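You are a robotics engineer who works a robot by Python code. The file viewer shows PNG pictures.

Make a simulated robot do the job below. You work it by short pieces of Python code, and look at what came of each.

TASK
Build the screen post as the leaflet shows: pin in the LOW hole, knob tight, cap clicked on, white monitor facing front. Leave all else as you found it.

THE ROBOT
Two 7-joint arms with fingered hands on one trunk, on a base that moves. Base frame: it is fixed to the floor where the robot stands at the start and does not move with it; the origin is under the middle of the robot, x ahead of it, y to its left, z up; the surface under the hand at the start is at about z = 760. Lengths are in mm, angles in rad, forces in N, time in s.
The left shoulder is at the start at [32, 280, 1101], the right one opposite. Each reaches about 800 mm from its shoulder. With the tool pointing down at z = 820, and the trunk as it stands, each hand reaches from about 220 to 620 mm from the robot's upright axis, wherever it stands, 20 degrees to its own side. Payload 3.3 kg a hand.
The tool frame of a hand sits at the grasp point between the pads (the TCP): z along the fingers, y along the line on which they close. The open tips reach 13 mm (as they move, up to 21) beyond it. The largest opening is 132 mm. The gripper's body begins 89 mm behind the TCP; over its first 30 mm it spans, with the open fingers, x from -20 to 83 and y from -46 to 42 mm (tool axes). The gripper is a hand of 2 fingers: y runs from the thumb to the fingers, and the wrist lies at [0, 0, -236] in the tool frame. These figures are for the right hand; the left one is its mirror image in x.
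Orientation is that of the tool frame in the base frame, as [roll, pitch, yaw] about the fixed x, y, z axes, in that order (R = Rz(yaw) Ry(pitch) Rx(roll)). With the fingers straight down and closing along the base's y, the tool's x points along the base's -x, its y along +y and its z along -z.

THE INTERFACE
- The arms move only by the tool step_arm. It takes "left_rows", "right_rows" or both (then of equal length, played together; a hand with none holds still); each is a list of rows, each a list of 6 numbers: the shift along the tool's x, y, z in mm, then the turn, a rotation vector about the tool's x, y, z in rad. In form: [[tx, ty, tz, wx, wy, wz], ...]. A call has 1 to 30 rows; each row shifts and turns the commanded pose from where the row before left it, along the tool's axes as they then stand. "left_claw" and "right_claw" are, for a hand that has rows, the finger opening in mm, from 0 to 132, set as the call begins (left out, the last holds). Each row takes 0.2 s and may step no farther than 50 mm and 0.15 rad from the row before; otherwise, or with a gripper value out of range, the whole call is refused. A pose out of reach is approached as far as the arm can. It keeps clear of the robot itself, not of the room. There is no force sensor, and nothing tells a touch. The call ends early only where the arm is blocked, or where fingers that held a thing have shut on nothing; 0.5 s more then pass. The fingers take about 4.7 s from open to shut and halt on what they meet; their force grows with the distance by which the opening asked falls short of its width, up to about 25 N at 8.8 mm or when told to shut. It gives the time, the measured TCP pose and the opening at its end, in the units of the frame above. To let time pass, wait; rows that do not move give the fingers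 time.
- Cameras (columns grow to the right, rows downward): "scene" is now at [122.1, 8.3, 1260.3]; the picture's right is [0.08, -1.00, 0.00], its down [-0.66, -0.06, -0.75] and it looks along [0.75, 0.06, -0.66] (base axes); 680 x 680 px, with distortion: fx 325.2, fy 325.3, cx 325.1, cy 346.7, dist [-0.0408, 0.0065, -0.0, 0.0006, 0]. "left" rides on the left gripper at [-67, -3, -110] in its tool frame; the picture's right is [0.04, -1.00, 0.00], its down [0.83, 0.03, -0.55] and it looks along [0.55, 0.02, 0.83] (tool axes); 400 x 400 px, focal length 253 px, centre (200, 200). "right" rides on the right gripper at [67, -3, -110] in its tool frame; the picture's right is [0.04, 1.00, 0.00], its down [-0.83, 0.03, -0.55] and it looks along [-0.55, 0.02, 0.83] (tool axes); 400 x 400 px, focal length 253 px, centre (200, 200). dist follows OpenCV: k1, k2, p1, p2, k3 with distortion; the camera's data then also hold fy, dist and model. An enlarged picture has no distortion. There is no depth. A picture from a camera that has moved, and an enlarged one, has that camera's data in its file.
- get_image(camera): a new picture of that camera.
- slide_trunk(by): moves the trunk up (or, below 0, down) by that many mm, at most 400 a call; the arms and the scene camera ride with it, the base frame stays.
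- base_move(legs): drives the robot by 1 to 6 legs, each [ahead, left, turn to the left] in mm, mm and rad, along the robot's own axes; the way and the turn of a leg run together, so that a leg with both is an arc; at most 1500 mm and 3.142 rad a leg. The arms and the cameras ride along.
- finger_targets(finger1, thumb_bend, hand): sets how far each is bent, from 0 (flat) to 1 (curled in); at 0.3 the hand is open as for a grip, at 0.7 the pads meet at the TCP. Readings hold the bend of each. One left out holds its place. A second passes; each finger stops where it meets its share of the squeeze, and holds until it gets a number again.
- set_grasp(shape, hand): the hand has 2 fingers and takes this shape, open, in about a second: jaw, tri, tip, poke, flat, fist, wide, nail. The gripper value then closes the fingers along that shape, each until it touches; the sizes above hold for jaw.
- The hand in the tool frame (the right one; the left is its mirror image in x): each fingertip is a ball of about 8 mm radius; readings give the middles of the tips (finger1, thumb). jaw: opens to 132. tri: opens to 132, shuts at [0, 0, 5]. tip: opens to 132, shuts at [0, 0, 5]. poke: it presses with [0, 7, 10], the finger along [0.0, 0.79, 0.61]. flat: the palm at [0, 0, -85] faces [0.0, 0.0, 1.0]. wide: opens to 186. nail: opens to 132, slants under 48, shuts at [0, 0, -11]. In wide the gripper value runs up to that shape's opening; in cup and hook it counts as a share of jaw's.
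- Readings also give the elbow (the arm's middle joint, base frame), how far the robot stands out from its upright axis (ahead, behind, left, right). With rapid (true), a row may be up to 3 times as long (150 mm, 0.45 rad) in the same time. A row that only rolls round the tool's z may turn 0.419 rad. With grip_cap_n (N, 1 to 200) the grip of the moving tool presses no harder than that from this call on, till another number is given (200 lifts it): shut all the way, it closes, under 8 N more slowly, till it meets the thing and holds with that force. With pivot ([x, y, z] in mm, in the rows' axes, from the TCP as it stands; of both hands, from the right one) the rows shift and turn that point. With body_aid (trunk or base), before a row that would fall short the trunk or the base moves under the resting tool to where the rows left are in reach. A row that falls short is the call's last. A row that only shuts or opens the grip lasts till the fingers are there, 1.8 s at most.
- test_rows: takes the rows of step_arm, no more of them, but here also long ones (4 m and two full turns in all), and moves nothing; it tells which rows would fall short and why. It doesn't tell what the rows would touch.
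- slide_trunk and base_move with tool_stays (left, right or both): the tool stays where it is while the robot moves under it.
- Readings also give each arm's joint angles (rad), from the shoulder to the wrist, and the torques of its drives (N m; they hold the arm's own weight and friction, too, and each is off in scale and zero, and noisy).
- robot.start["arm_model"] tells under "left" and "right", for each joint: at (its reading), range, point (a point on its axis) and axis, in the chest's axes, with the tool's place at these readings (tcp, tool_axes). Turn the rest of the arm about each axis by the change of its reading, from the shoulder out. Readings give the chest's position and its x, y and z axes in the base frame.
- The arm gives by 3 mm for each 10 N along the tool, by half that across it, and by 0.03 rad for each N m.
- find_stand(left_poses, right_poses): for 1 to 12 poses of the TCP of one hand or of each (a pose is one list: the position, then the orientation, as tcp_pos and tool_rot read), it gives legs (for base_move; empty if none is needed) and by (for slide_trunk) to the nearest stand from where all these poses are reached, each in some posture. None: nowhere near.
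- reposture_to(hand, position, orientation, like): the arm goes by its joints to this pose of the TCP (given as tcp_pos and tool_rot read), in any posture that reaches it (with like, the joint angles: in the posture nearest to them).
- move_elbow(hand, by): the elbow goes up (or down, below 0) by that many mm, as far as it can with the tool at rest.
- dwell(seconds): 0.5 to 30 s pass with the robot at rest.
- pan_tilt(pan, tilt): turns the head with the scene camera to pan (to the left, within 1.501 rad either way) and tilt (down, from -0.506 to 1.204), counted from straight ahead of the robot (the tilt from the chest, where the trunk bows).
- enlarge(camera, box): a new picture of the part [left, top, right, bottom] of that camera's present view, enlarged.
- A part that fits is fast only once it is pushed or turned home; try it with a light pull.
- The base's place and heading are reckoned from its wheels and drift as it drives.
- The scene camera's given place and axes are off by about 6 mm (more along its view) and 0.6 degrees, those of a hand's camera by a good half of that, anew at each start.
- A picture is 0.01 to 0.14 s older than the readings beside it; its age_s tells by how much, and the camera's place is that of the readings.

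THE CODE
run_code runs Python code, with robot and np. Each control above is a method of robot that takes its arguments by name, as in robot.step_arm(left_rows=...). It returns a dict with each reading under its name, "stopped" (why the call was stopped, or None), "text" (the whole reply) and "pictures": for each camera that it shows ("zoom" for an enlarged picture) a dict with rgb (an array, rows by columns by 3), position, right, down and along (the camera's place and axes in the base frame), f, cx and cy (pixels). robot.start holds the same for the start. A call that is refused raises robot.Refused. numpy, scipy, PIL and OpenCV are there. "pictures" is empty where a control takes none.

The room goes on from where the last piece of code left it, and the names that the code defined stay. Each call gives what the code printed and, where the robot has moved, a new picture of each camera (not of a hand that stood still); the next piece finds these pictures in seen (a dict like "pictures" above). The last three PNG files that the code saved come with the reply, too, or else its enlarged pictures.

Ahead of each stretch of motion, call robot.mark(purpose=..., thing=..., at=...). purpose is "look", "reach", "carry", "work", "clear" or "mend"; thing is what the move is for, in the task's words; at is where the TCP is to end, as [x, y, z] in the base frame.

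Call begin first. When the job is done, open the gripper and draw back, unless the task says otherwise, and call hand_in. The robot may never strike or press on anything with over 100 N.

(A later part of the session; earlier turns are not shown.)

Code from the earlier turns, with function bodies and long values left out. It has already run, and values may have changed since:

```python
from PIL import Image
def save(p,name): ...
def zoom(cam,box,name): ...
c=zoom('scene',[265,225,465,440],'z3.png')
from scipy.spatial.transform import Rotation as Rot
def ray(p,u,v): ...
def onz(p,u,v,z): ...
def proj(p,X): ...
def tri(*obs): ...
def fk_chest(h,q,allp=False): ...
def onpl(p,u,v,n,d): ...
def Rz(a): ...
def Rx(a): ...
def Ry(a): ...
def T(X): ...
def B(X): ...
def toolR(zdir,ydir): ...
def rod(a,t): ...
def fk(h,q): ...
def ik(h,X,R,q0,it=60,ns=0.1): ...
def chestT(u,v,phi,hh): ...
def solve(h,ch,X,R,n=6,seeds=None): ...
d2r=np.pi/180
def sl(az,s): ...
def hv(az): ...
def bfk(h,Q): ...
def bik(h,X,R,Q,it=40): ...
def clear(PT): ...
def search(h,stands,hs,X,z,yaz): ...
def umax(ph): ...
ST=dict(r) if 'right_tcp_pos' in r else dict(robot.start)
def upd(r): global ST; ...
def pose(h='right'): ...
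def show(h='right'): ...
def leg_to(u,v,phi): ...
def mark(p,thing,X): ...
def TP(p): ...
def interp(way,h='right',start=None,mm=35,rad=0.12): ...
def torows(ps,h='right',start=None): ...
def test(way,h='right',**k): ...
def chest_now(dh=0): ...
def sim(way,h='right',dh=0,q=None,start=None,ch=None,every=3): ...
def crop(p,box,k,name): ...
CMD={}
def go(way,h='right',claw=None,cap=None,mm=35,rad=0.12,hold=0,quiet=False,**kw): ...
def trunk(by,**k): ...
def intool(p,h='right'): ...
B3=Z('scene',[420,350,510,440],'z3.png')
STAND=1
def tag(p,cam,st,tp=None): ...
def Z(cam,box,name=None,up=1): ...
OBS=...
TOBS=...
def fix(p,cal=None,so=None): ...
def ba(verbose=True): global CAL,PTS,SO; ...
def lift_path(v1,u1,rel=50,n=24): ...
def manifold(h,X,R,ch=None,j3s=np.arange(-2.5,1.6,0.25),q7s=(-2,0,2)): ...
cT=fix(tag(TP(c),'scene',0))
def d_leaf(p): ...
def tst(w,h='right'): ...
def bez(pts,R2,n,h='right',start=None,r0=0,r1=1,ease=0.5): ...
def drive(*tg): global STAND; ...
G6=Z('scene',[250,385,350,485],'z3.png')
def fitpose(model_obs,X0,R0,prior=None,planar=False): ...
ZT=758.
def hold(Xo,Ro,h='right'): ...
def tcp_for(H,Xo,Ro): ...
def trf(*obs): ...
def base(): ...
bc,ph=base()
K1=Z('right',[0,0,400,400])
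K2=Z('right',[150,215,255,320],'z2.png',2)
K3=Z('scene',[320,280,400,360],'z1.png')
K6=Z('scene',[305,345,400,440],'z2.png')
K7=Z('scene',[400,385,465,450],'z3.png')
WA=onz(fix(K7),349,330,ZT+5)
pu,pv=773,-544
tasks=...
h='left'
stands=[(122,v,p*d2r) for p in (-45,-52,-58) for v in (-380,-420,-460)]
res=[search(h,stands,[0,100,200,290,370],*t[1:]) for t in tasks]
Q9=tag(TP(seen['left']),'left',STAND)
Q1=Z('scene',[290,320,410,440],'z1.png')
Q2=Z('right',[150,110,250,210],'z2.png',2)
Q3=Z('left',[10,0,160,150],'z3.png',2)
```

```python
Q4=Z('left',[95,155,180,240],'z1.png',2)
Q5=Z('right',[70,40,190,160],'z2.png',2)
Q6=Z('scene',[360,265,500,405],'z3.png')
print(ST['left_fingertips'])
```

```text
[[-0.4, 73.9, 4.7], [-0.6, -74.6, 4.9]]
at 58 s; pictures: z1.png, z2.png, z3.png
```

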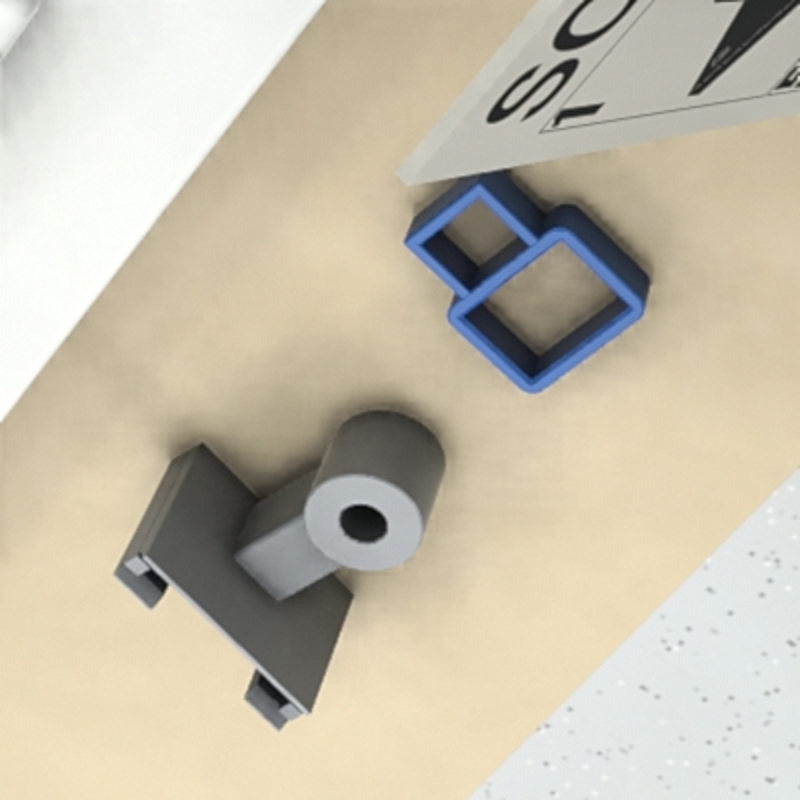

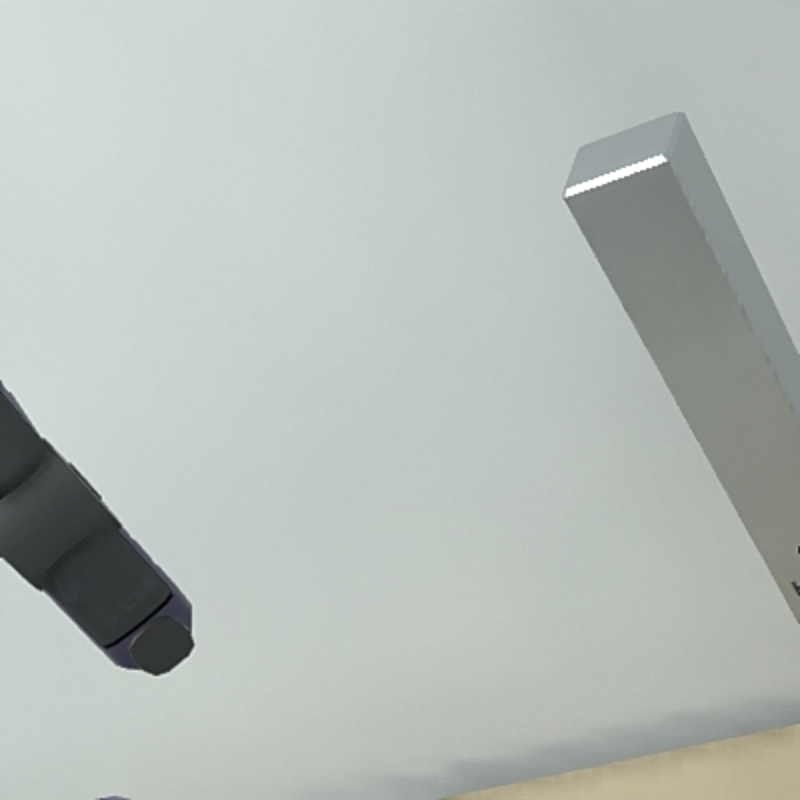

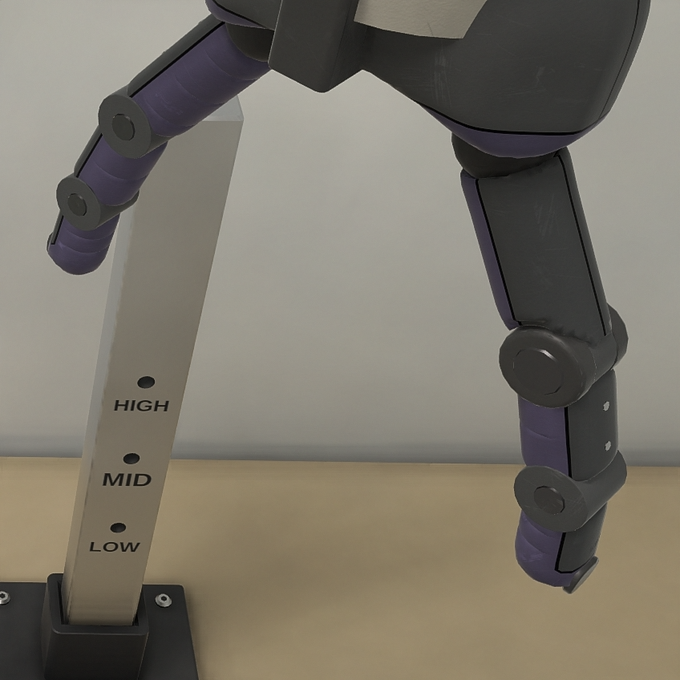

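```python
def add(**k):
    for n,v in k.items(): OBS.setdefault(n,[]).extend(v)
add(sFL=[(Q1,406,514),(Q2,446,615),(K6,232,543.5)],sFR=[(Q1,608.5,518),(Q2,682,581),(K6,468.5,488.5)],sBR=[(Q1,589,388),(Q2,688,427),(K6,401,340)],sBL=[(Q1,398,384.5),(K6,177.5,389)],
 hH=[(Q1,567.5,134),(Q2,330.5,100),(K6,368,34),(K1,214.3,158)],hM=[(Q1,550,223.5),(Q2,394.5,223),(K6,358,147)],hL=[(Q1,534.5,305),(Q2,451.5,331),(K6,349,250),(K2,381.5,200)],
 studtop=[(Q1,183.5,319),(Q2,153,433),(Q3,81,113)],monBR=[(Q1,36,392),(Q2,45,545),(Q3,112,329)],monTR=[(Q3,686,759)],
 clipa=[(Q4,404,241)],clipb=[(Q4,478,180)],headhole=[(Q4,363,523)],
 leafTL=[(Q4,406,184),(Q1,85,664),(G6,382,501),(cT.copy()|tag(TP(c),'scene',0),44,187)],
 slA=[(Q1,119,474),(Q2,79,618),(Q3,300,362),(G6,262,277),(B3,231,301)],slB=[(Q1,205,481),(Q2,163,614),(Q3,359,269),(G6,371,264),(B3,384,316)],
 slC=[(Q1,197,535),(Q2,144,672),(Q3,433,338),(G6,378,327)],slD=[(Q1,107,527),(Q2,58,676),(Q3,370,427),(G6,268,343),(B3,248,375)],
 ptR=[(Q6,243,123),(Q5,667,161),(K3,423,129)],ptL=[(Q5,564,197),(K3,275,154)])
lf=np.array(ST['left_fingertips']);Q9['tool']=Q6['tool']
TOBS+=[(Q6,79,247,'left',lf[0],1.0),(Q6,551,551,'left',lf[1],1.0)]
for n in ('low2','high2','pbl','pbr'):pass
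ba()
for n,uv in (('a',(464,316)),('b',(560,240)),('c',(632,306)),('d',(534,379))):print(onz(fix(Q4),*uv,ZT+16))
print(proj(fix(Q9),pose('left')[0]+(pose('left')[1]@lf.T).T))
```

```text
rms 0.56 max 2.7
scene [ 0.46 -0.02  0.39] [ 3.1 -2.4  6.7]
right [ 0.03 -0.16 -0.12] [-1.5  2.6  0. ]
left [ 0.21 -0.1  -0.15] [-4.1  0.   0.6]
{0: array([-2.914,  5.018, -0.004]), 1: array([-3.916,  0.993,  0.014]), 2: array([-2.968, -0.951,  0.008])}
low [892.3 -17.  787. ]
mid [892.5 -72.7 787. ]
high [ 893.2 -128.   787. ]
pend [871.1 117.2 786.3]
pintip [844.6  77.  768.7]
monBL [789.6 117.4 801.9]
headhole [ 426.6 -115.5  795.8]
clipa [ 467.2 -193.3  774.9]
clipb [ 461.8 -224.2  775.4]
monBR [ 783.5 -301.4  802.8]
monTR [ 526.6 -298.8  801.9]
screw [811.5 226.6 782.9]
sFL [ 734.  -487.9  772.7]
sFR [ 733.3 -588.1  772.7]
sBR [ 812.9 -588.6  773.3]
sBL [ 814.6 -488.5  772.2]
low2 [ 748.9 -523.8 1059.2]
high2 [ 751.4 -525.3 1169.1]
pbl [ 745.4 -502.6  925. ]
pbr [ 746.  -542.1  924.7]
knob [ 469.1 -303.2  783.7]
studtop [ 795.6 -376.8  847.3]
hH [ 760.2 -538.7 1015. ]
hM [ 759.6 -538.4  960.2]
hL [ 760.2 -538.5  904.7]
leafTL [ 509.5 -355.7 1026.2]
slA [ 716.9 -347.6  829.5]
slB [ 713.2 -388.7  828.9]
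slC [ 683.7 -385.7  829.8]
slD [ 687.9 -344.1  829.8]
ptR [ 758.9 -557.9 1169. ]
ptL [ 760.9 -519.7 1168.4]
[ 439.399 -182.454  774.   ]
[ 432.534 -222.189  774.   ]
[ 403.601 -217.661  774.   ]
[ 411.048 -177.607  774.   ]
[[ 69.927 189.641]
 [353.645 179.756]]
at 58 s; pictures: none, as the robot has not moved
```

```python
ZT=759.5;pu,pv=773.8,-538.3;PY=-0.4
def bez(pts,R2,n,h='right',start=None,r0=0,r1=1,ease=0.5,spin=0,lim=0.119):
    X,R=start or CMD.get(h) or pose(h);P=np.array([X]+[np.array(p,float) for p in pts]);rv=Rot.from_matrix(R.T@Rz(-spin*d2r)@R2).as_rotvec()
    while True:
        out=[]
        for i in range(1,n+1):
            t=i/n;t=(1-ease)*t+ease*(3*t*t-2*t**3);Q=P.copy()
            while len(Q)>1:Q=Q[:-1]*(1-t)+Q[1:]*t
            k=np.clip((t-r0)/(r1-r0),0,1)
            out.append((Q[0],Rz(spin*d2r*k)@R@Rot.from_rotvec(rv*k).as_matrix(),49))
        rw=np.array(torows([o[:2] for o in out],h,(X,R)))
        if np.linalg.norm(rw[:,:3],axis=1).max()<48.5 and np.linalg.norm(rw[:,3:],axis=1).max()<lim:return out
        n+=1
Rc_=toolR(sl(-10,35),hv(-100));Gc=np.array([421.6,-200,ZT+9.5])-5*Rc_[:,2]
for q,p in manifold('left',Gc,Rc_): print(q.round(2),p[3].round(),p[4].round())
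print()
Rtop=toolR(sl(PY,35),hv(PY-90))
for dh in (0,70):
  for q,p in manifold('left',(pu-3,pv,1195),Rtop,ch=chest_now(dh)): print(dh,q.round(2),p[3].round(),p[4].round())
pre=Gc+[-10,0,70]
w=bez([(620,-380,1220),(560,-180,1000),pre],Rc_,20,'left',spin=217,ease=0.2)
sim(w,'left');tst(w,'left')
```

```text
[ 0.43  0.25 -2.5   1.43 -1.06 -1.52  2.57] [ 447. -250. 1131.] [ 304. -239.  992.]
[ 0.17  0.44 -2.5   1.31  1.42 -1.33  0.23] [ 434. -158. 1130.] [ 300. -111.  990.]
[ 0.05  0.5  -2.25  1.31  1.43 -1.17  0.05] [ 422. -130. 1134.] [ 284. -110.  991.]
[-0.08  0.53 -2.    1.32  1.4  -1.02 -0.09] [ 408. -106. 1139.] [ 271. -112.  994.]
[-0.21  0.55 -1.75  1.34  1.35 -0.88 -0.21] [ 392.  -85. 1144.] [ 260. -117.  997.]
[-0.34  0.54 -1.5   1.37  1.28 -0.75 -0.32] [ 371.  -67. 1151.] [ 252. -124. 1000.]
[-0.47  0.5  -1.25  1.39  1.19 -0.62 -0.43] [ 347.  -53. 1158.] [ 245. -131. 1004.]
[-0.59  0.44 -1.    1.42  1.08 -0.5  -0.55] [ 318.  -43. 1165.] [ 241. -139. 1007.]
[-0.7   0.34 -0.75  1.46  0.95 -0.38 -0.69] [ 284.  -39. 1173.] [ 238. -147. 1011.]
[-0.79  0.21 -0.5   1.49  0.79 -0.27 -0.84] [ 247.  -44. 1181.] [ 238. -155. 1015.]
[-0.85  0.06 -0.25  1.52  0.59 -0.17 -1.  ] [ 209.  -61. 1188.] [ 239. -161. 1018.]
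[-0.87 -0.12  0.    1.54  0.38 -0.11 -1.18] [ 175.  -89. 1193.] [ 240. -165. 1020.]
[-0.85 -0.29  0.25  1.55  0.15 -0.07 -1.36] [ 151. -125. 1195.] [ 242. -167. 1022.]

0 [ 2.12  0.28 -2.5   1.42 -1.09  0.05  1.86] [ 557. -359. 1530.] [ 592. -536. 1445.]
0 [ 2.02  0.37 -2.25  1.37 -1.27 -0.09  1.75] [ 576. -348. 1506.] [ 600. -538. 1450.]
0 [ 1.91  0.43 -2.    1.31 -1.43 -0.24  1.66] [ 589. -341. 1480.] [ 610. -539. 1454.]
0 [ 0.98  0.43 -0.75  1.5   0.72 -2.   -1.06] [ 576. -320. 1266.] [ 606. -506. 1332.]
0 [ 0.89  0.36 -0.5   1.55  0.27 -1.96 -0.8 ] [ 562. -323. 1246.] [ 613. -492. 1340.]
0 [ 0.85  0.27 -0.25  1.55 -0.24 -1.96 -0.5 ] [ 546. -337. 1234.] [ 625. -480. 1348.]
0 [ 0.87  0.14  0.    1.49 -0.77 -2.01 -0.19] [ 530. -362. 1236.] [ 643. -474. 1357.]
70 [ 1.95  0.28 -2.5   1.39 -1.02 -0.08  1.9 ] [ 569. -372. 1556.] [ 599. -539. 1449.]
70 [ 1.86  0.37 -2.25  1.34 -1.19 -0.21  1.78] [ 586. -358. 1532.] [ 608. -540. 1454.]
70 [ 1.75  0.44 -2.    1.29 -1.33 -0.36  1.68] [ 596. -347. 1507.] [ 617. -540. 1457.]
70 [ 1.63  0.48 -1.75  1.24 -1.45 -0.51  1.59] [ 602. -341. 1482.] [ 628. -538. 1459.]
70 [ 0.98  0.37 -1.    1.26  1.4  -1.91 -1.52] [ 562. -336. 1327.] [ 594. -534. 1331.]
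70 [ 0.84  0.39 -0.75  1.43  0.83 -1.83 -1.1 ] [ 555. -314. 1302.] [ 596. -506. 1339.]
70 [ 0.75  0.36 -0.5   1.51  0.24 -1.8  -0.71] [ 544. -307. 1285.] [ 608. -485. 1350.]
70 [ 0.73  0.28 -0.25  1.5  -0.41 -1.8  -0.29] [ 534. -317. 1279.] [ 629. -471. 1364.]
70 [ 0.81  0.17  0.    1.35 -1.16 -1.86  0.23] [ 529. -348. 1294.] [ 660. -472. 1381.]
0 [ 516. -504. 1265.] [ 2.37  0.44 -2.04  1.89 -1.26  0.67 -1.68] e0.0 elb [ 548. -294. 1589.] clr 368
3 [ 536. -473. 1250.] [ 2.36  0.55 -2.09  1.93 -1.27  0.65 -1.49] e0.0 elb [ 566. -268. 1577.] clr 354
6 [ 552. -438. 1228.] [ 2.32  0.72 -2.11  2.   -1.3   0.6  -1.27] e0.0 elb [ 588. -232. 1552.] clr 334
9 [ 562. -401. 1200.] [ 2.26  0.93 -2.09  2.08 -1.34  0.52 -1.04] e0.0 elb [ 606. -183. 1514.] clr 309
12 [ 566. -362. 1165.] [ 2.15  1.19 -2.01  2.18 -1.39  0.39 -0.82] e0.0 elb [ 609. -125. 1464.] clr 276
15 [ 563. -323. 1125.] [ 1.88  1.47 -1.79  2.29 -1.39  0.24 -0.63] e0.0 elb [ 587.  -62. 1412.] clr 242
18 [ 553. -287. 1082.] [ 1.35  1.73 -1.53  2.38 -1.13  0.05 -0.5 ] e0.0 elb [ 541.   -5. 1406.] clr 215
21 [ 537. -256. 1036.] [ 0.93  1.89 -1.64  2.41 -0.58 -0.19 -0.48] e0.0 elb [ 512.   17. 1438.] clr 197
24 [ 515. -231.  989.] [ 0.44  1.79 -1.84  2.39  0.22 -0.4  -0.59] e0.0 elb [ 536.   -2. 1431.] clr 190
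27 [ 489. -212.  944.] [-0.16  1.46 -1.69  2.3   0.92 -0.53 -0.73] e0.0 elb [ 540.  -11. 1343.] clr 193
30 [ 460. -202.  903.] [-0.53  1.1  -1.38  2.15  1.21 -0.59 -0.83] e0.0 elb [ 469.    7. 1263.] clr 190
33 [ 429. -198.  865.] [-0.75  0.71 -1.04  1.96  1.23 -0.55 -0.88] e0.0 elb [ 362.   12. 1217.] clr 148
35 [ 409. -200.  843.] [-0.8   0.45 -0.88  1.81  1.2  -0.48 -0.89] e0.0 elb [ 294.   -8. 1199.] clr 123
left hand would fall short: row 14, 15, 16, 17, 18 (row 14: joint 2, 3 at its end (1 is at the shoulder); short by 25.0 mm and 0.14 rad; another posture of the arm reaches the last pose; with body_aid the robot looks for a place from which the rows are in reach)
at 58 s; pictures: scene
```

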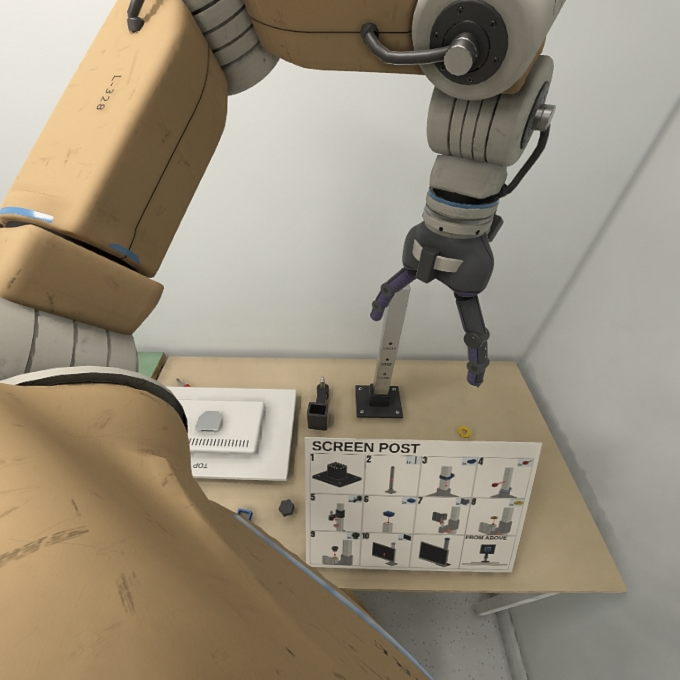

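```python
for via in ([(660,-380,1150),(650,-200,900)],[(640,-330,1200),(680,-180,880)]):
    w=bez(via+[pre],Rc_,20,'left',spin=217,ease=0.2,lim=0.1195)
    sim(w,'left',every=5);tst(w,'left')
qa=np.array(ST['left_joint angles'])
for q,p in manifold('left',pre,Rc_,j3s=[-0.75]):
    print(q)
    c_,Rch=chest_now()
    for t in np.linspace(0,1,11):
        x,R,P,A=fk('left',qa+(q-qa)*t);print((Rch@x+c_).round(),(Rch@R)[:,2].round(2),(Rch@P[3]+c_).round())
```

```text
0 [ 519. -504. 1260.] [ 2.36  0.44 -2.04  1.89 -1.26  0.65 -1.68] e0.0 elb [ 550. -295. 1586.] clr 363
5 [ 565. -451. 1208.] [ 2.25  0.68 -2.12  1.92 -1.29  0.54 -1.41] e0.0 elb [ 592. -249. 1542.] clr 316
10 [ 598. -391. 1141.] [ 2.05  1.02 -2.07  1.95 -1.33  0.36 -1.13] e0.0 elb [ 619. -175. 1469.] clr 262
15 [ 609. -330. 1064.] [ 1.59  1.39 -1.78  1.99 -1.23  0.14 -0.88] e0.0 elb [ 598.  -82. 1397.] clr 204
20 [ 593. -275.  987.] [ 0.86  1.65 -1.56  2.08 -0.61 -0.07 -0.62] e0.0 elb [ 556.  -20. 1398.] clr 166
25 [ 551. -232.  921.] [ 0.14  1.56 -1.57  2.1   0.31 -0.37 -0.46] e0.0 elb [ 555.  -21. 1370.] clr 159
30 [ 487. -207.  872.] [-0.38  1.12 -1.42  2.01  1.03 -0.62 -0.61] e0.0 elb [ 486.   -7. 1258.] clr 159
35 [ 409. -200.  843.] [-0.79  0.46 -0.9   1.81  1.22 -0.49 -0.89] e0.0 elb [ 298.   -8. 1198.] clr 123
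every row is in reach
0 [ 518. -500. 1263.] [ 2.37  0.45 -2.04  1.9  -1.26  0.66 -1.68] e0.0 elb [ 550. -291. 1588.] clr 366
5 [ 560. -434. 1223.] [ 2.32  0.72 -2.12  1.99 -1.31  0.58 -1.39] e0.0 elb [ 589. -230. 1550.] clr 330
10 [ 594. -366. 1159.] [ 2.15  1.1  -2.09  2.03 -1.39  0.4  -1.14] e0.0 elb [ 613. -148. 1475.] clr 278
15 [ 610. -303. 1078.] [ 1.64  1.49 -1.76  2.02 -1.3   0.17 -0.94] e0.0 elb [ 585.  -58. 1399.] clr 225
20 [ 600. -251.  994.] [ 0.88  1.72 -1.59  2.05 -0.6   0.   -0.67] e0.0 elb [ 545.   -9. 1410.] clr 189
25 [ 561. -216.  920.] [ 0.15  1.59 -1.61  2.06  0.32 -0.3  -0.45] e0.0 elb [ 554.  -19. 1377.] clr 175
30 [ 494. -200.  868.] [-0.36  1.14 -1.44  1.98  1.   -0.6  -0.55] e0.0 elb [ 492.   -8. 1263.] clr 155
35 [ 409. -200.  843.] [-0.78  0.47 -0.91  1.81  1.22 -0.49 -0.88] e0.0 elb [ 299.   -8. 1197.] clr 123
every row is in reach
[-0.867  0.394 -0.75   1.829  1.103 -0.433 -0.936]
[ 506. -510. 1270.] [ 0. -0. -1.] [ 560. -306. 1568.]
[ 423. -563. 1202.] [-0.3  -0.09 -0.95] [ 586. -337. 1496.]
[ 332. -602. 1170.] [-0.6  -0.19 -0.78] [ 597. -351. 1415.]
[ 260. -637. 1171.] [-0.79 -0.34 -0.51] [ 591. -346. 1333.]
[ 231. -672. 1186.] [-0.82 -0.54 -0.21] [ 568. -323. 1256.]
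[ 251. -702. 1185.] [-0.65 -0.76  0.01] [ 531. -285. 1193.]
[ 307. -708. 1146.] [-0.34 -0.94  0.05] [ 484. -234. 1148.]
[ 374. -668. 1064.] [ 0.02 -1.   -0.1 ] [ 429. -175. 1125.]
[ 423. -566.  961.] [ 0.33 -0.87 -0.37] [ 372. -114. 1128.]
[ 435. -403.  874.] [ 0.52 -0.55 -0.66] [ 319.  -56. 1156.]
[ 409. -200.  843.] [ 0.56 -0.1  -0.82] [ 273.   -6. 1206.]
at 58 s; pictures: scene
```

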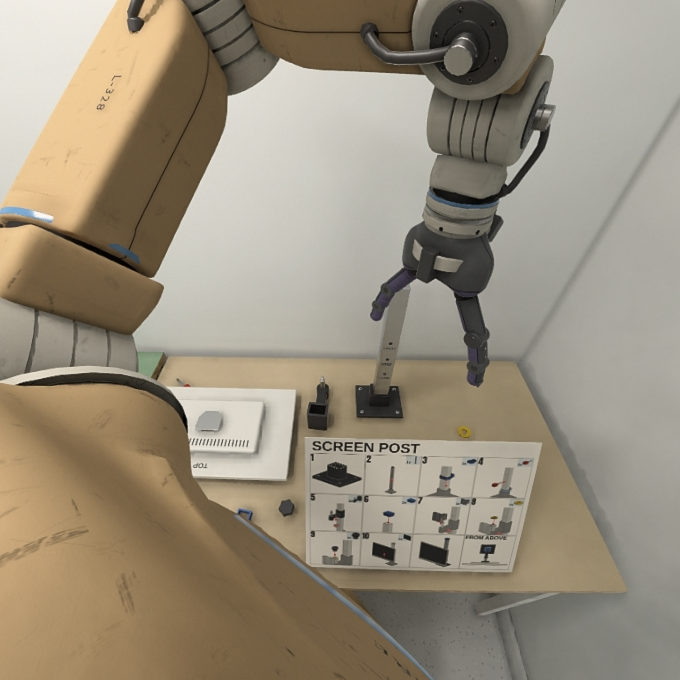

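```python
interp.__defaults__=('right',None,35,0.1495)
go.__defaults__=('right',None,None,35,0.1495,0,False)
def handpts(X,R,h,wd=70):
    s_=-1 if h=='left' else 1;y=wd/2+8;k=max(35+wd*0.33,0)
    P=np.array([[0,y,5,10],[0,-y,5,10],[0,k,-47,14],[0,-k,-47,14],[0,22,-108,26],[0,-22,-108,26],[70*s_,-3,-108,22],[-32*s_,0,-118,20],[0,0,-160,36],[0,0,-236,52]])
    return X+P[:,:3]@R.T,P[:,3]
def dbox(p,lo,hi): return np.linalg.norm(np.maximum(0,np.maximum(np.array(lo)-p,p-np.array(hi))),axis=-1)
def handclr(w,h,wd=70):
    o={'leaf':[],'post':[],'mon':[],'table':[]}
    for X,R in interp(w,h):
        p,r=handpts(X,R,h,wd)
        o['leaf'].append((d_leaf(p)-r).min());o['post'].append((dbox(p,(pu-14,pv-20,760),(pu+14,pv+20,1175))-r).min())
        o['mon'].append((dbox(p,(526,-302,780),(790,122,835))-r).min());o['table'].append((p[:,2]-ZT-r).min())
    print({k:(round(min(v)),int(np.argmin(v))) for k,v in o.items()})
def d_leaf(p):
    a=np.array([362,759.]);b=np.array([512,1028.]);q=p[...,[0,2]]
    t=np.clip((q-a)@(b-a)/((b-a)@(b-a)),0,1);d=np.linalg.norm(q-a-t[...,None]*(b-a),axis=-1)
    dv=np.maximum(0,np.maximum(p[...,1]+354,-782-p[...,1]));return np.hypot(d,dv)
w=bez([(640,-330,1200),(680,-180,890),pre],Rc_,20,'left',spin=217,ease=0.15,lim=0.149);print(len(w));handclr(w,'left',100)
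mark('reach','blue clip',Gc)
if tst(w,'left'):
    go(w,'left',claw=70)
    U0=Z('left',[0,0,400,400]);U1=Z('left',[130,40,270,180],'z1.png',2)
```

```text
28
{'leaf': (87, 27), 'post': (152, 8), 'mon': (19, 24), 'table': (70, 27)}
every row is in reach
t 63.8 left X [ 410.4 -197.3  842.2] z [ 0.562 -0.1   -0.821] y [-0.172 -0.985  0.002] w 69.8
  q [-0.579  0.576 -1.257  1.772  1.456 -0.623 -0.778] tq [-4.56  2.41 -1.9   3.05  0.58  0.31 -0.09] elb [ 346.  -21. 1179.] h 300 base [ 119.1 -389.9] -47.38
  err [ 1.7  2.2 -0.9] [-0.09  0.18  0.12]
at 64 s; pictures: scene, left, z1.png
```

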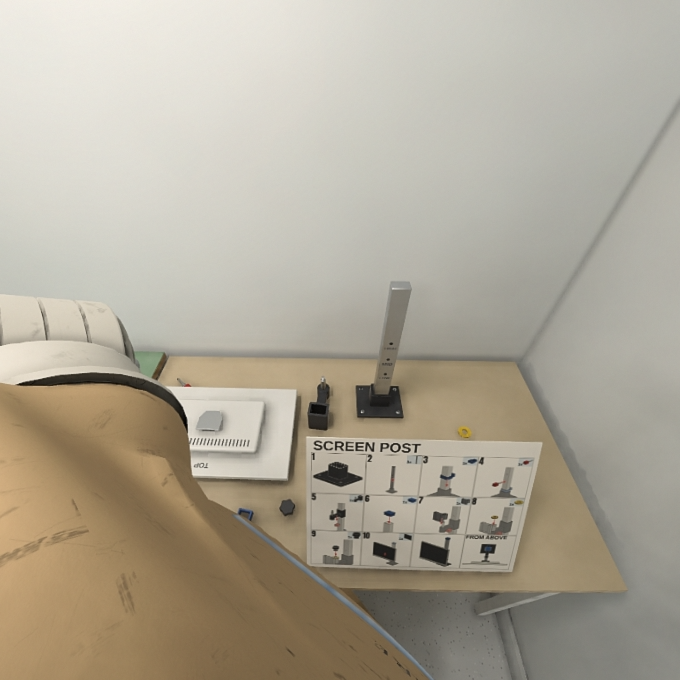

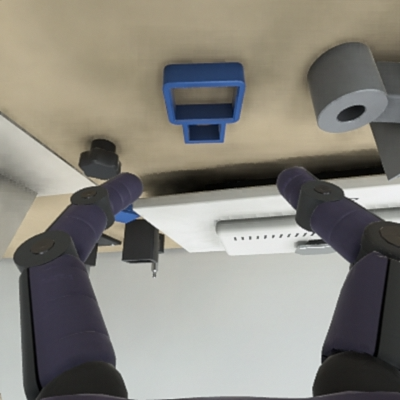

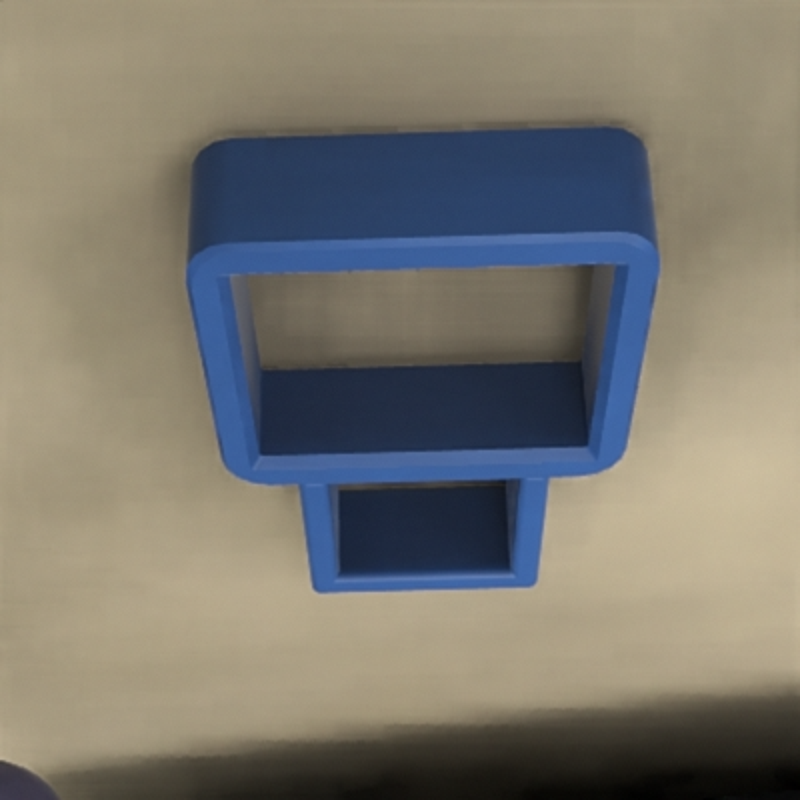

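```python
U2=Z('left',[290,30,400,140],'z2.png',2);U3=Z('left',[65,125,165,225],'z3.png',2)
add(clipa=[(U1,536,586)],clipb=[(U1,313,592)],headhole=[(U0,351,113)],studtop=[(U0,155,276)])
ba(False)
for n in ('clipa','clipb','headhole'):print(PTS[n])
f_=fix(U1);zc=775.3
cs=np.array([onz(f_,*uv,zc) for uv in ((217,276),(628,264),(598,459),(252,470))]);print(cs,cs.mean(0))
print('bottom',onz(f_,230,139,ZT),onz(f_,610,127,ZT),onz(f_,261,371,ZT),onz(f_,582,362,ZT),'top front',onz(f_,230,244,zc-1),onz(f_,610,232,zc-1))
```

```text
rms 0.56 max 2.7
scene [ 0.47 -0.04  0.38] [ 3.2 -2.3  6.8]
right [ 0.02 -0.15 -0.13] [-1.6  2.5  0.3]
left [ 0.23 -0.09 -0.15] [-4.5  0.1  0.6]
{0: array([-2.987,  5.465, -0.004]), 1: array([-3.92 ,  1.442,  0.013]), 2: array([-2.794, -0.594,  0.008])}
[ 467.392 -192.94   774.85 ]
[ 461.993 -223.93   774.779]
[ 426.781 -115.18   794.928]
[[ 403.827 -218.738  775.3  ]
 [ 411.78  -176.519  775.3  ]
 [ 441.844 -182.05   775.3  ]
 [ 434.156 -224.352  775.3  ]] [ 422.902 -200.415  775.3  ]
bottom [ 400.906 -216.804  759.5  ] [ 408.344 -177.014  759.5  ] [ 434.486 -223.594  759.5  ] [ 442.144 -183.044  759.5  ] top front [ 401.04  -216.434  774.3  ] [ 408.166 -178.053  774.3  ]
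at 64 s; pictures: z2.png, z3.png
```

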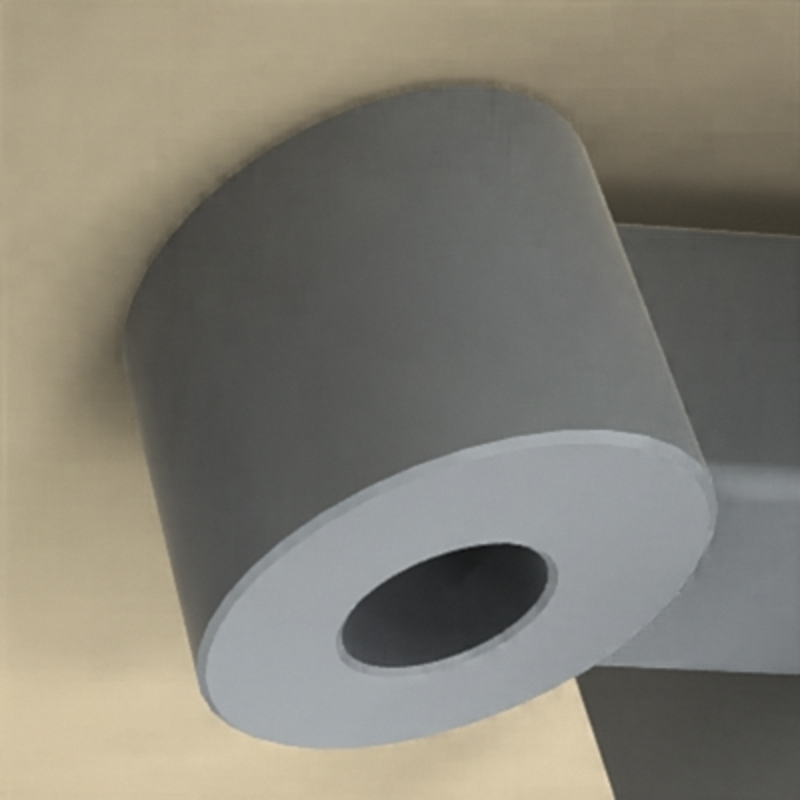

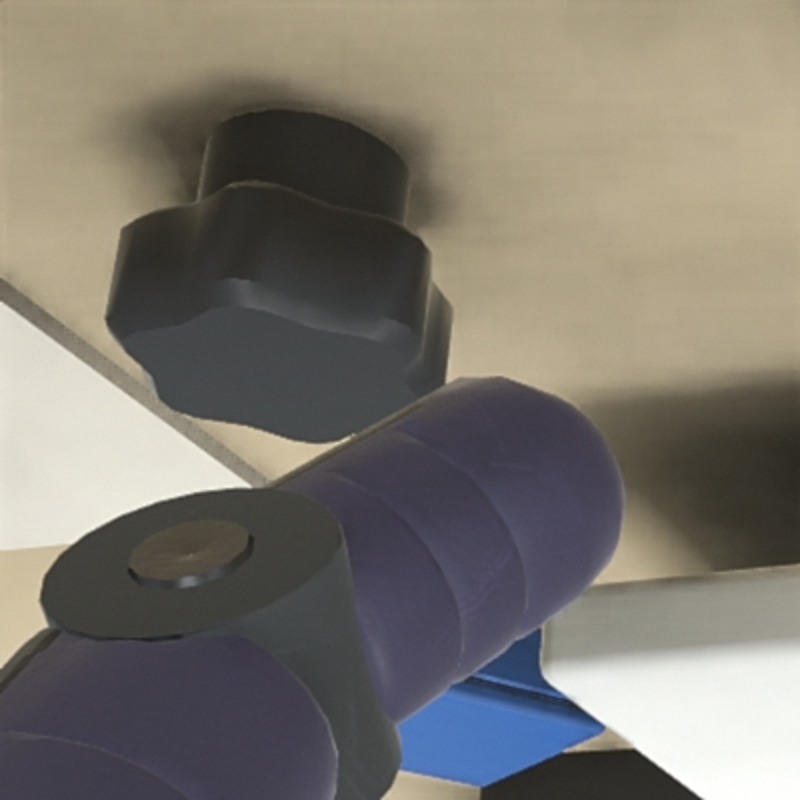

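```python
def err(h): 
    return pose(h)[0]-CMD[h][0] if CMD.get(h) else np.zeros(3)
Cc=np.array([422.9,-200.4,ZT]);Rclip=Rz(-10.6*d2r)
Rc_=toolR(sl(-10.6,35),hv(-100.6));Gc=Cc+[0,0,9.5]-5*Rc_[:,2]
mark('reach','blue clip',Gc)
e=err('left')*[1,1,0]*0.7
go(bez([Gc-e+[0,0,30],Gc-e],Rc_,6,'left'),'left',claw=62)
U4=Z('left',[120,110,300,290],'z1.png',2)
X,R=pose('left');print('ball',X+5*R[:,2])
```

```text
t 65.4 left X [ 418.3 -201.3  774.3] z [ 0.567 -0.106 -0.817] y [-0.179 -0.984  0.003] w 61.5
  q [-0.555  0.459 -1.075  1.415  1.117 -0.527 -0.522] tq [-4.77  1.67 -1.6   2.46 -0.3  -0.25 -0.01] elb [ 327.  -44. 1164.] h 299 base [ 119.  -389.9] -47.38
  err [-0.6  0.2  1.2] [-0.21 -0.2   0.28]
ball [ 421.176 -201.788  770.216]
at 65 s; pictures: scene, left, z1.png
```

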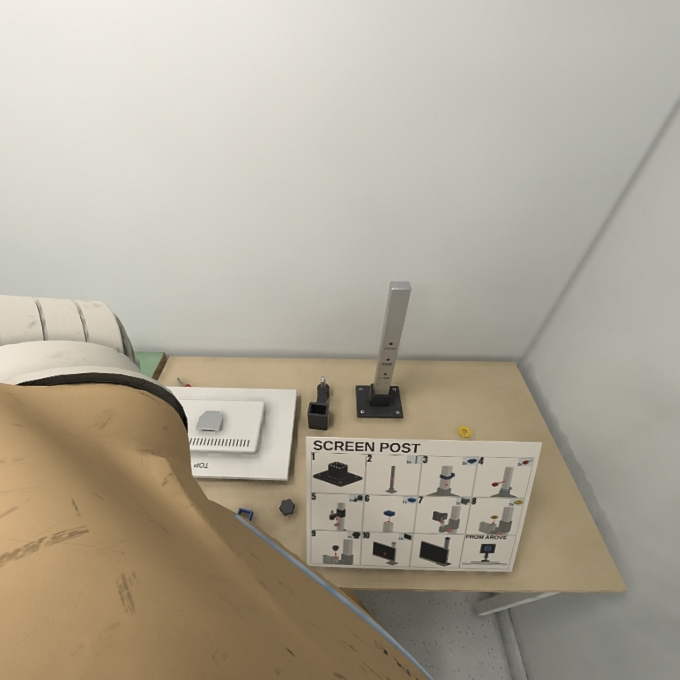

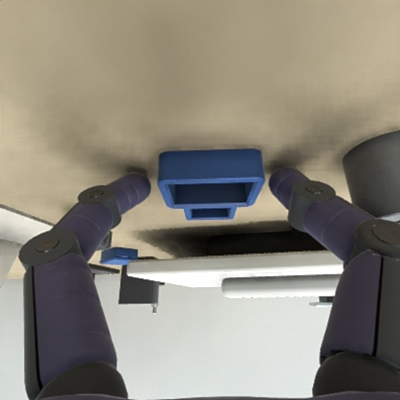

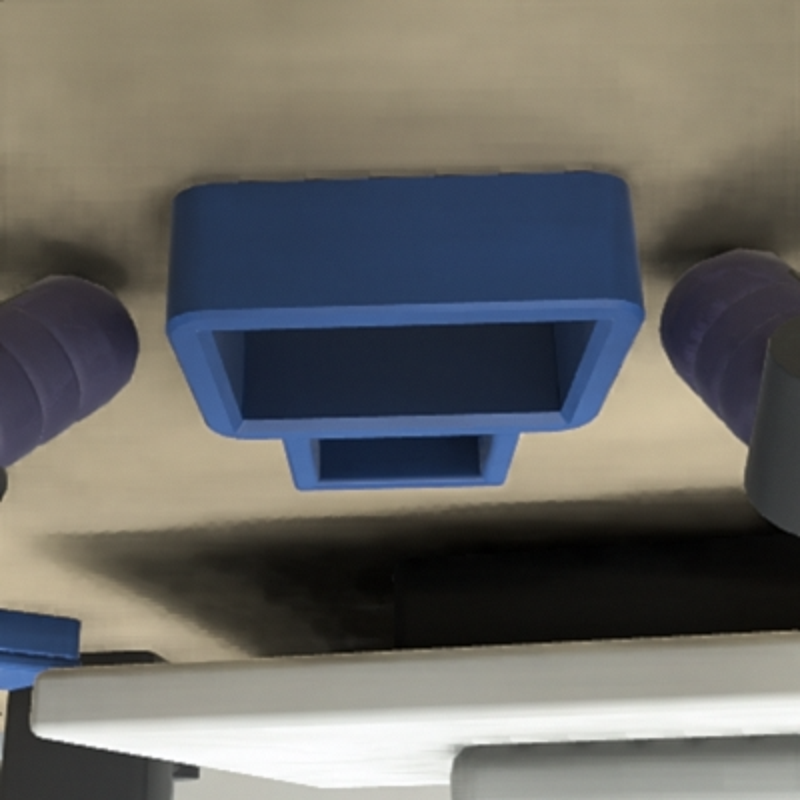

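```python
U5=Z('left',[115,190,335,410])
Image.fromarray((255*(np.asarray(U5['rgb'])[:200]/255.)**0.5).astype(np.uint8)).resize((1200,600),Image.BICUBIC).save('z2.png')
add(clipa=[(U4,503,484)],clipb=[(U4,297,490)])
go([(Gc-e+[1.5,1.2,-1.2],Rc_)],'left',claw=0,cap=14,hold=5)
print(ST['left_fingertips'])
U6=Z('left',[120,110,300,290],'z1.png',2)
```

```text
Traceback (most recent call last):
  File "code53", line 2, in <module>
    U5=Z('left',[115,190,335,410])
  File "code22", line 16, in Z
    return tag(_Z(cam,box,name,up),cam,STAND,{h:pose(h) for h in ('left','right')})
               ~~^^^^^^^^^^^^^^^^^
  File "code13", line 7, in Z
    p=TP(robot.enlarge(camera=cam,box=[float(x) for x in box])['pictures']['zoom'])
         ~~~~~~~~~~~~~^^^^^^^^^^^^^^^^^^^^^^^^^^^^^^^^^^^^^^^^
Refused: 410.0 is not a number from 0 to 400
at 65 s; pictures: none, as the robot has not moved
```

```python
U5=Z('left',[115,180,335,400])
Image.fromarray((255*(np.asarray(U5['rgb'])[:240]/255.)**0.5).astype(np.uint8)).resize((1200,720),Image.BICUBIC).save('z2.png')
add(clipa=[(U4,503,484)],clipb=[(U4,297,490)])
go([(Gc-e+[1.5,1.2,-1.2],Rc_)],'left',claw=0,cap=14,hold=5)
print(ST['left_fingertips'])
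U6=Z('left',[120,110,300,290],'z1.png',2)
```

```text
t 67.1 left X [ 421.4 -199.8  774.7] z [ 0.568 -0.103 -0.817] y [-0.179 -0.984 -0.   ] w 53.3
  q [-0.559  0.464 -1.073  1.417  1.115 -0.527 -0.517] tq [-3.2   0.21 -1.79  2.4  -0.87  0.01 -0.11] elb [ 327.  -40. 1163.] h 299 base [ 119.1 -389.9] -47.38
  err [1.  0.4 2.8] [-0.02 -0.24  0.31]
[[0.4, 39.9, 5.0], [0.1, -31.3, 4.7]]
at 67 s; pictures: scene, left, z2.png, z1.png
```

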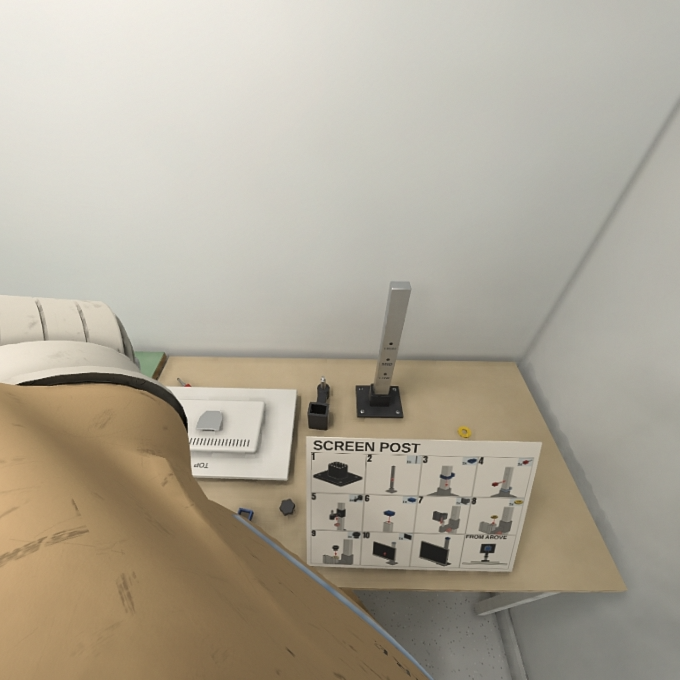

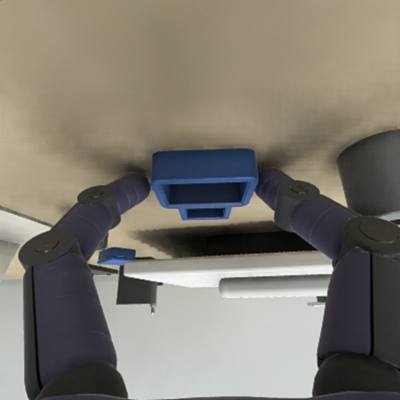

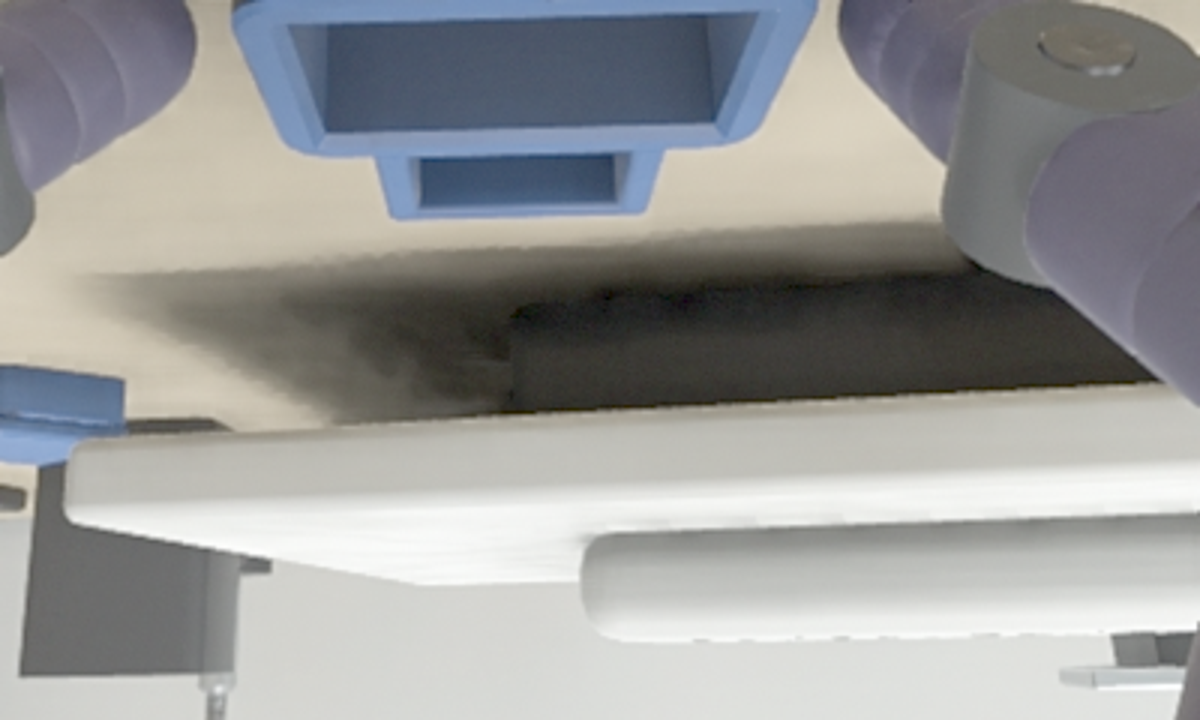

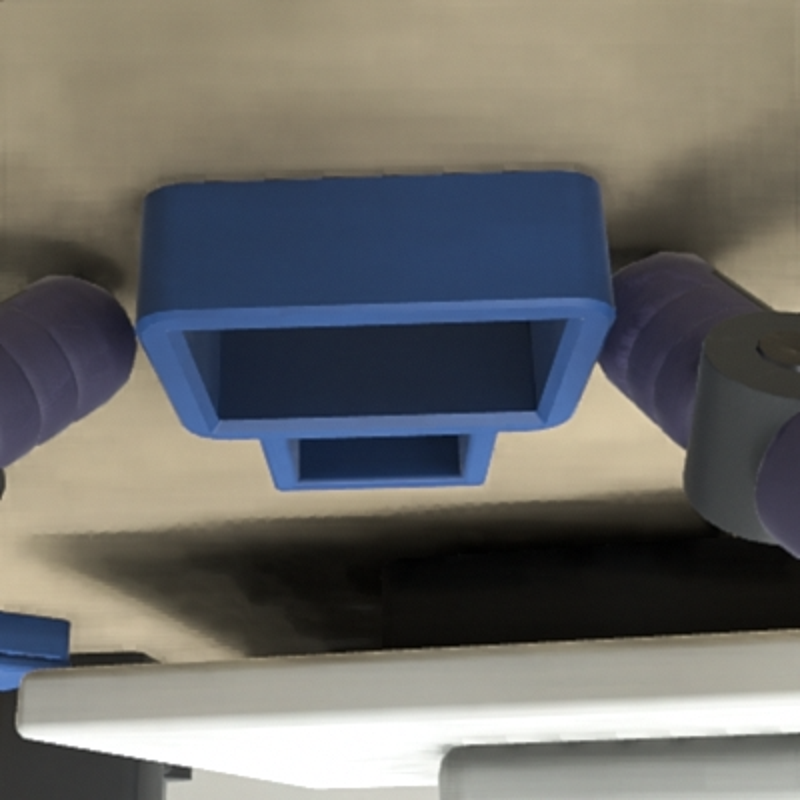

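```python
mark('mend','blue clip',Gc+[0,0,2])
go([(Gc-e+[1.2,1.2,2.0],Rc_)],'left',claw=0,hold=3)
print(ST['left_fingertips'])
U6=Z('left',[120,110,300,290],'z1.png',2)
```

```text
t 68.9 left X [ 420.7 -200.6  775.2] z [ 0.564 -0.105 -0.819] y [-0.18  -0.984  0.002] w 45.7
  q [-0.562  0.471 -1.075  1.433  1.117 -0.532 -0.524] tq [-5.39  2.5  -0.96  3.    0.86  0.19 -0.09] elb [ 329.  -42. 1168.] h 300 base [ 119.  -389.9] -47.38
  err [ 0.5 -0.3  0.1] [-0.12  0.01  0.2 ]
[[0.5, 36.3, 5.1], [-0.3, -23.9, 3.7]]
at 69 s; pictures: scene, left, z1.png
```

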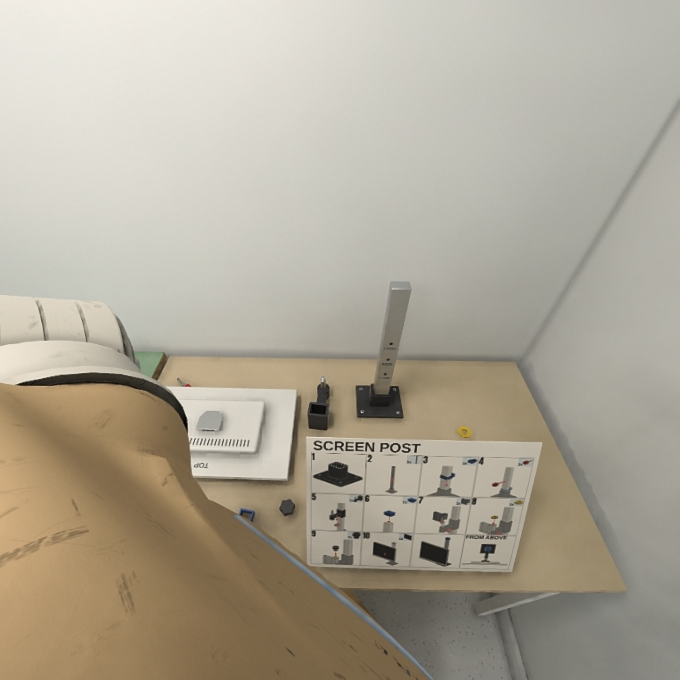

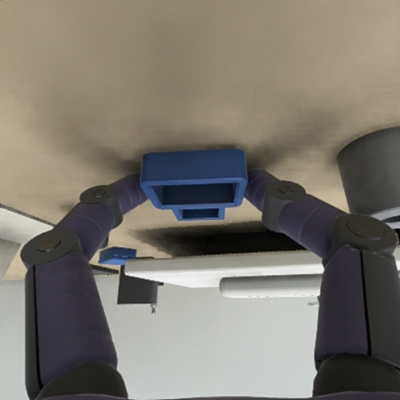

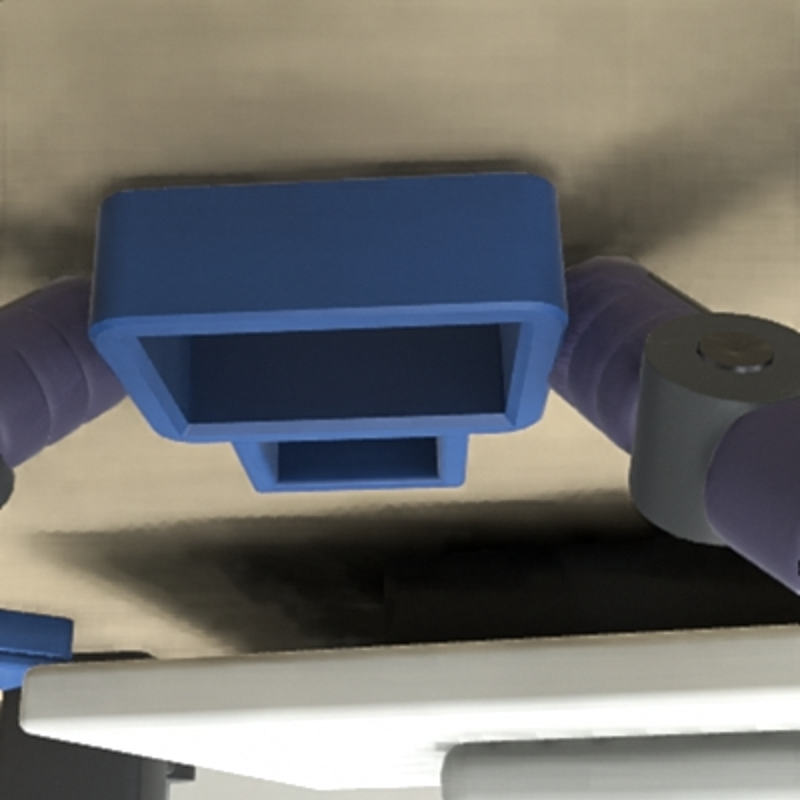

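```python
mark('carry','blue clip',(pu,pv,1200))
trunk(72);show('left');print(ST['left_fingertips'])
U7=Z('left',[120,110,300,290],'z1.png',2)
Xtop=np.array([pu-3,pv+6,1205])
w=bez([(560,-190,960),(760,-300,1260),Xtop],Rtop,18,'left',ease=0.4)
handclr(w,'left',48);sim(w,'left')
tst(w,'left');tst(w+[(Xtop+[0,0,-372],Rtop,49)],'left')
```

```text
t 70.4 left X [ 418.9 -198.6  847.3] z [ 0.564 -0.104 -0.819] y [-0.18  -0.984  0.001] w 45.7
  q [-0.728  0.335 -0.712  1.48   0.927 -0.361 -0.716] tq [-6.02  1.37 -1.22  3.16  0.77  0.17 -0.08] elb [ 280.  -34. 1249.] h 370 base [ 119.  -389.9] -47.38
[[0.5, 36.3, 5.1], [-0.3, -23.9, 3.7]]
{'leaf': (69, 6), 'post': (17, 18), 'mon': (63, 2), 'table': (86, 0)}
0 [ 434. -198.  860.] [-0.72  0.41 -0.75  1.56  0.96 -0.44 -0.71] e0.0 elb [ 297.  -25. 1250.] clr 140
3 [ 496. -205.  919.] [-0.69  0.66 -0.8   1.89  1.06 -0.7  -0.75] e0.0 elb [ 361.   -1. 1271.] clr 158
6 [ 575. -232. 1008.] [-0.64  0.85 -0.62  2.24  1.11 -1.05 -0.91] e0.0 elb [ 418.    5. 1293.] clr 142
9 [ 657. -286. 1104.] [-0.37  0.88 -0.33  2.38  0.92 -1.56 -0.98] e0.0 elb [ 466.  -32. 1282.] clr 193
12 [ 722. -364. 1178.] [ 0.16  0.7  -0.26  2.19  0.6  -1.9  -1.02] e0.0 elb [ 514. -136. 1253.] clr 232
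15 [ 759. -453. 1210.] [ 0.54  0.51 -0.35  1.86  0.32 -1.93 -0.87] e0.0 elb [ 541. -236. 1264.] clr 200
18 [ 771. -532. 1205.] [ 0.75  0.36 -0.48  1.53  0.22 -1.82 -0.71] e0.0 elb [ 544. -304. 1288.] clr 201
every row is in reach
left hand would fall short: row 26, 27 (row 26: the arm is stretched; short by 37.0 mm and 0.0 rad; the last pose is in reach with the trunk moved by -200.0 mm; with body_aid the robot looks for a place from which the rows are in reach)
at 70 s; pictures: scene, right, left, z1.png
```

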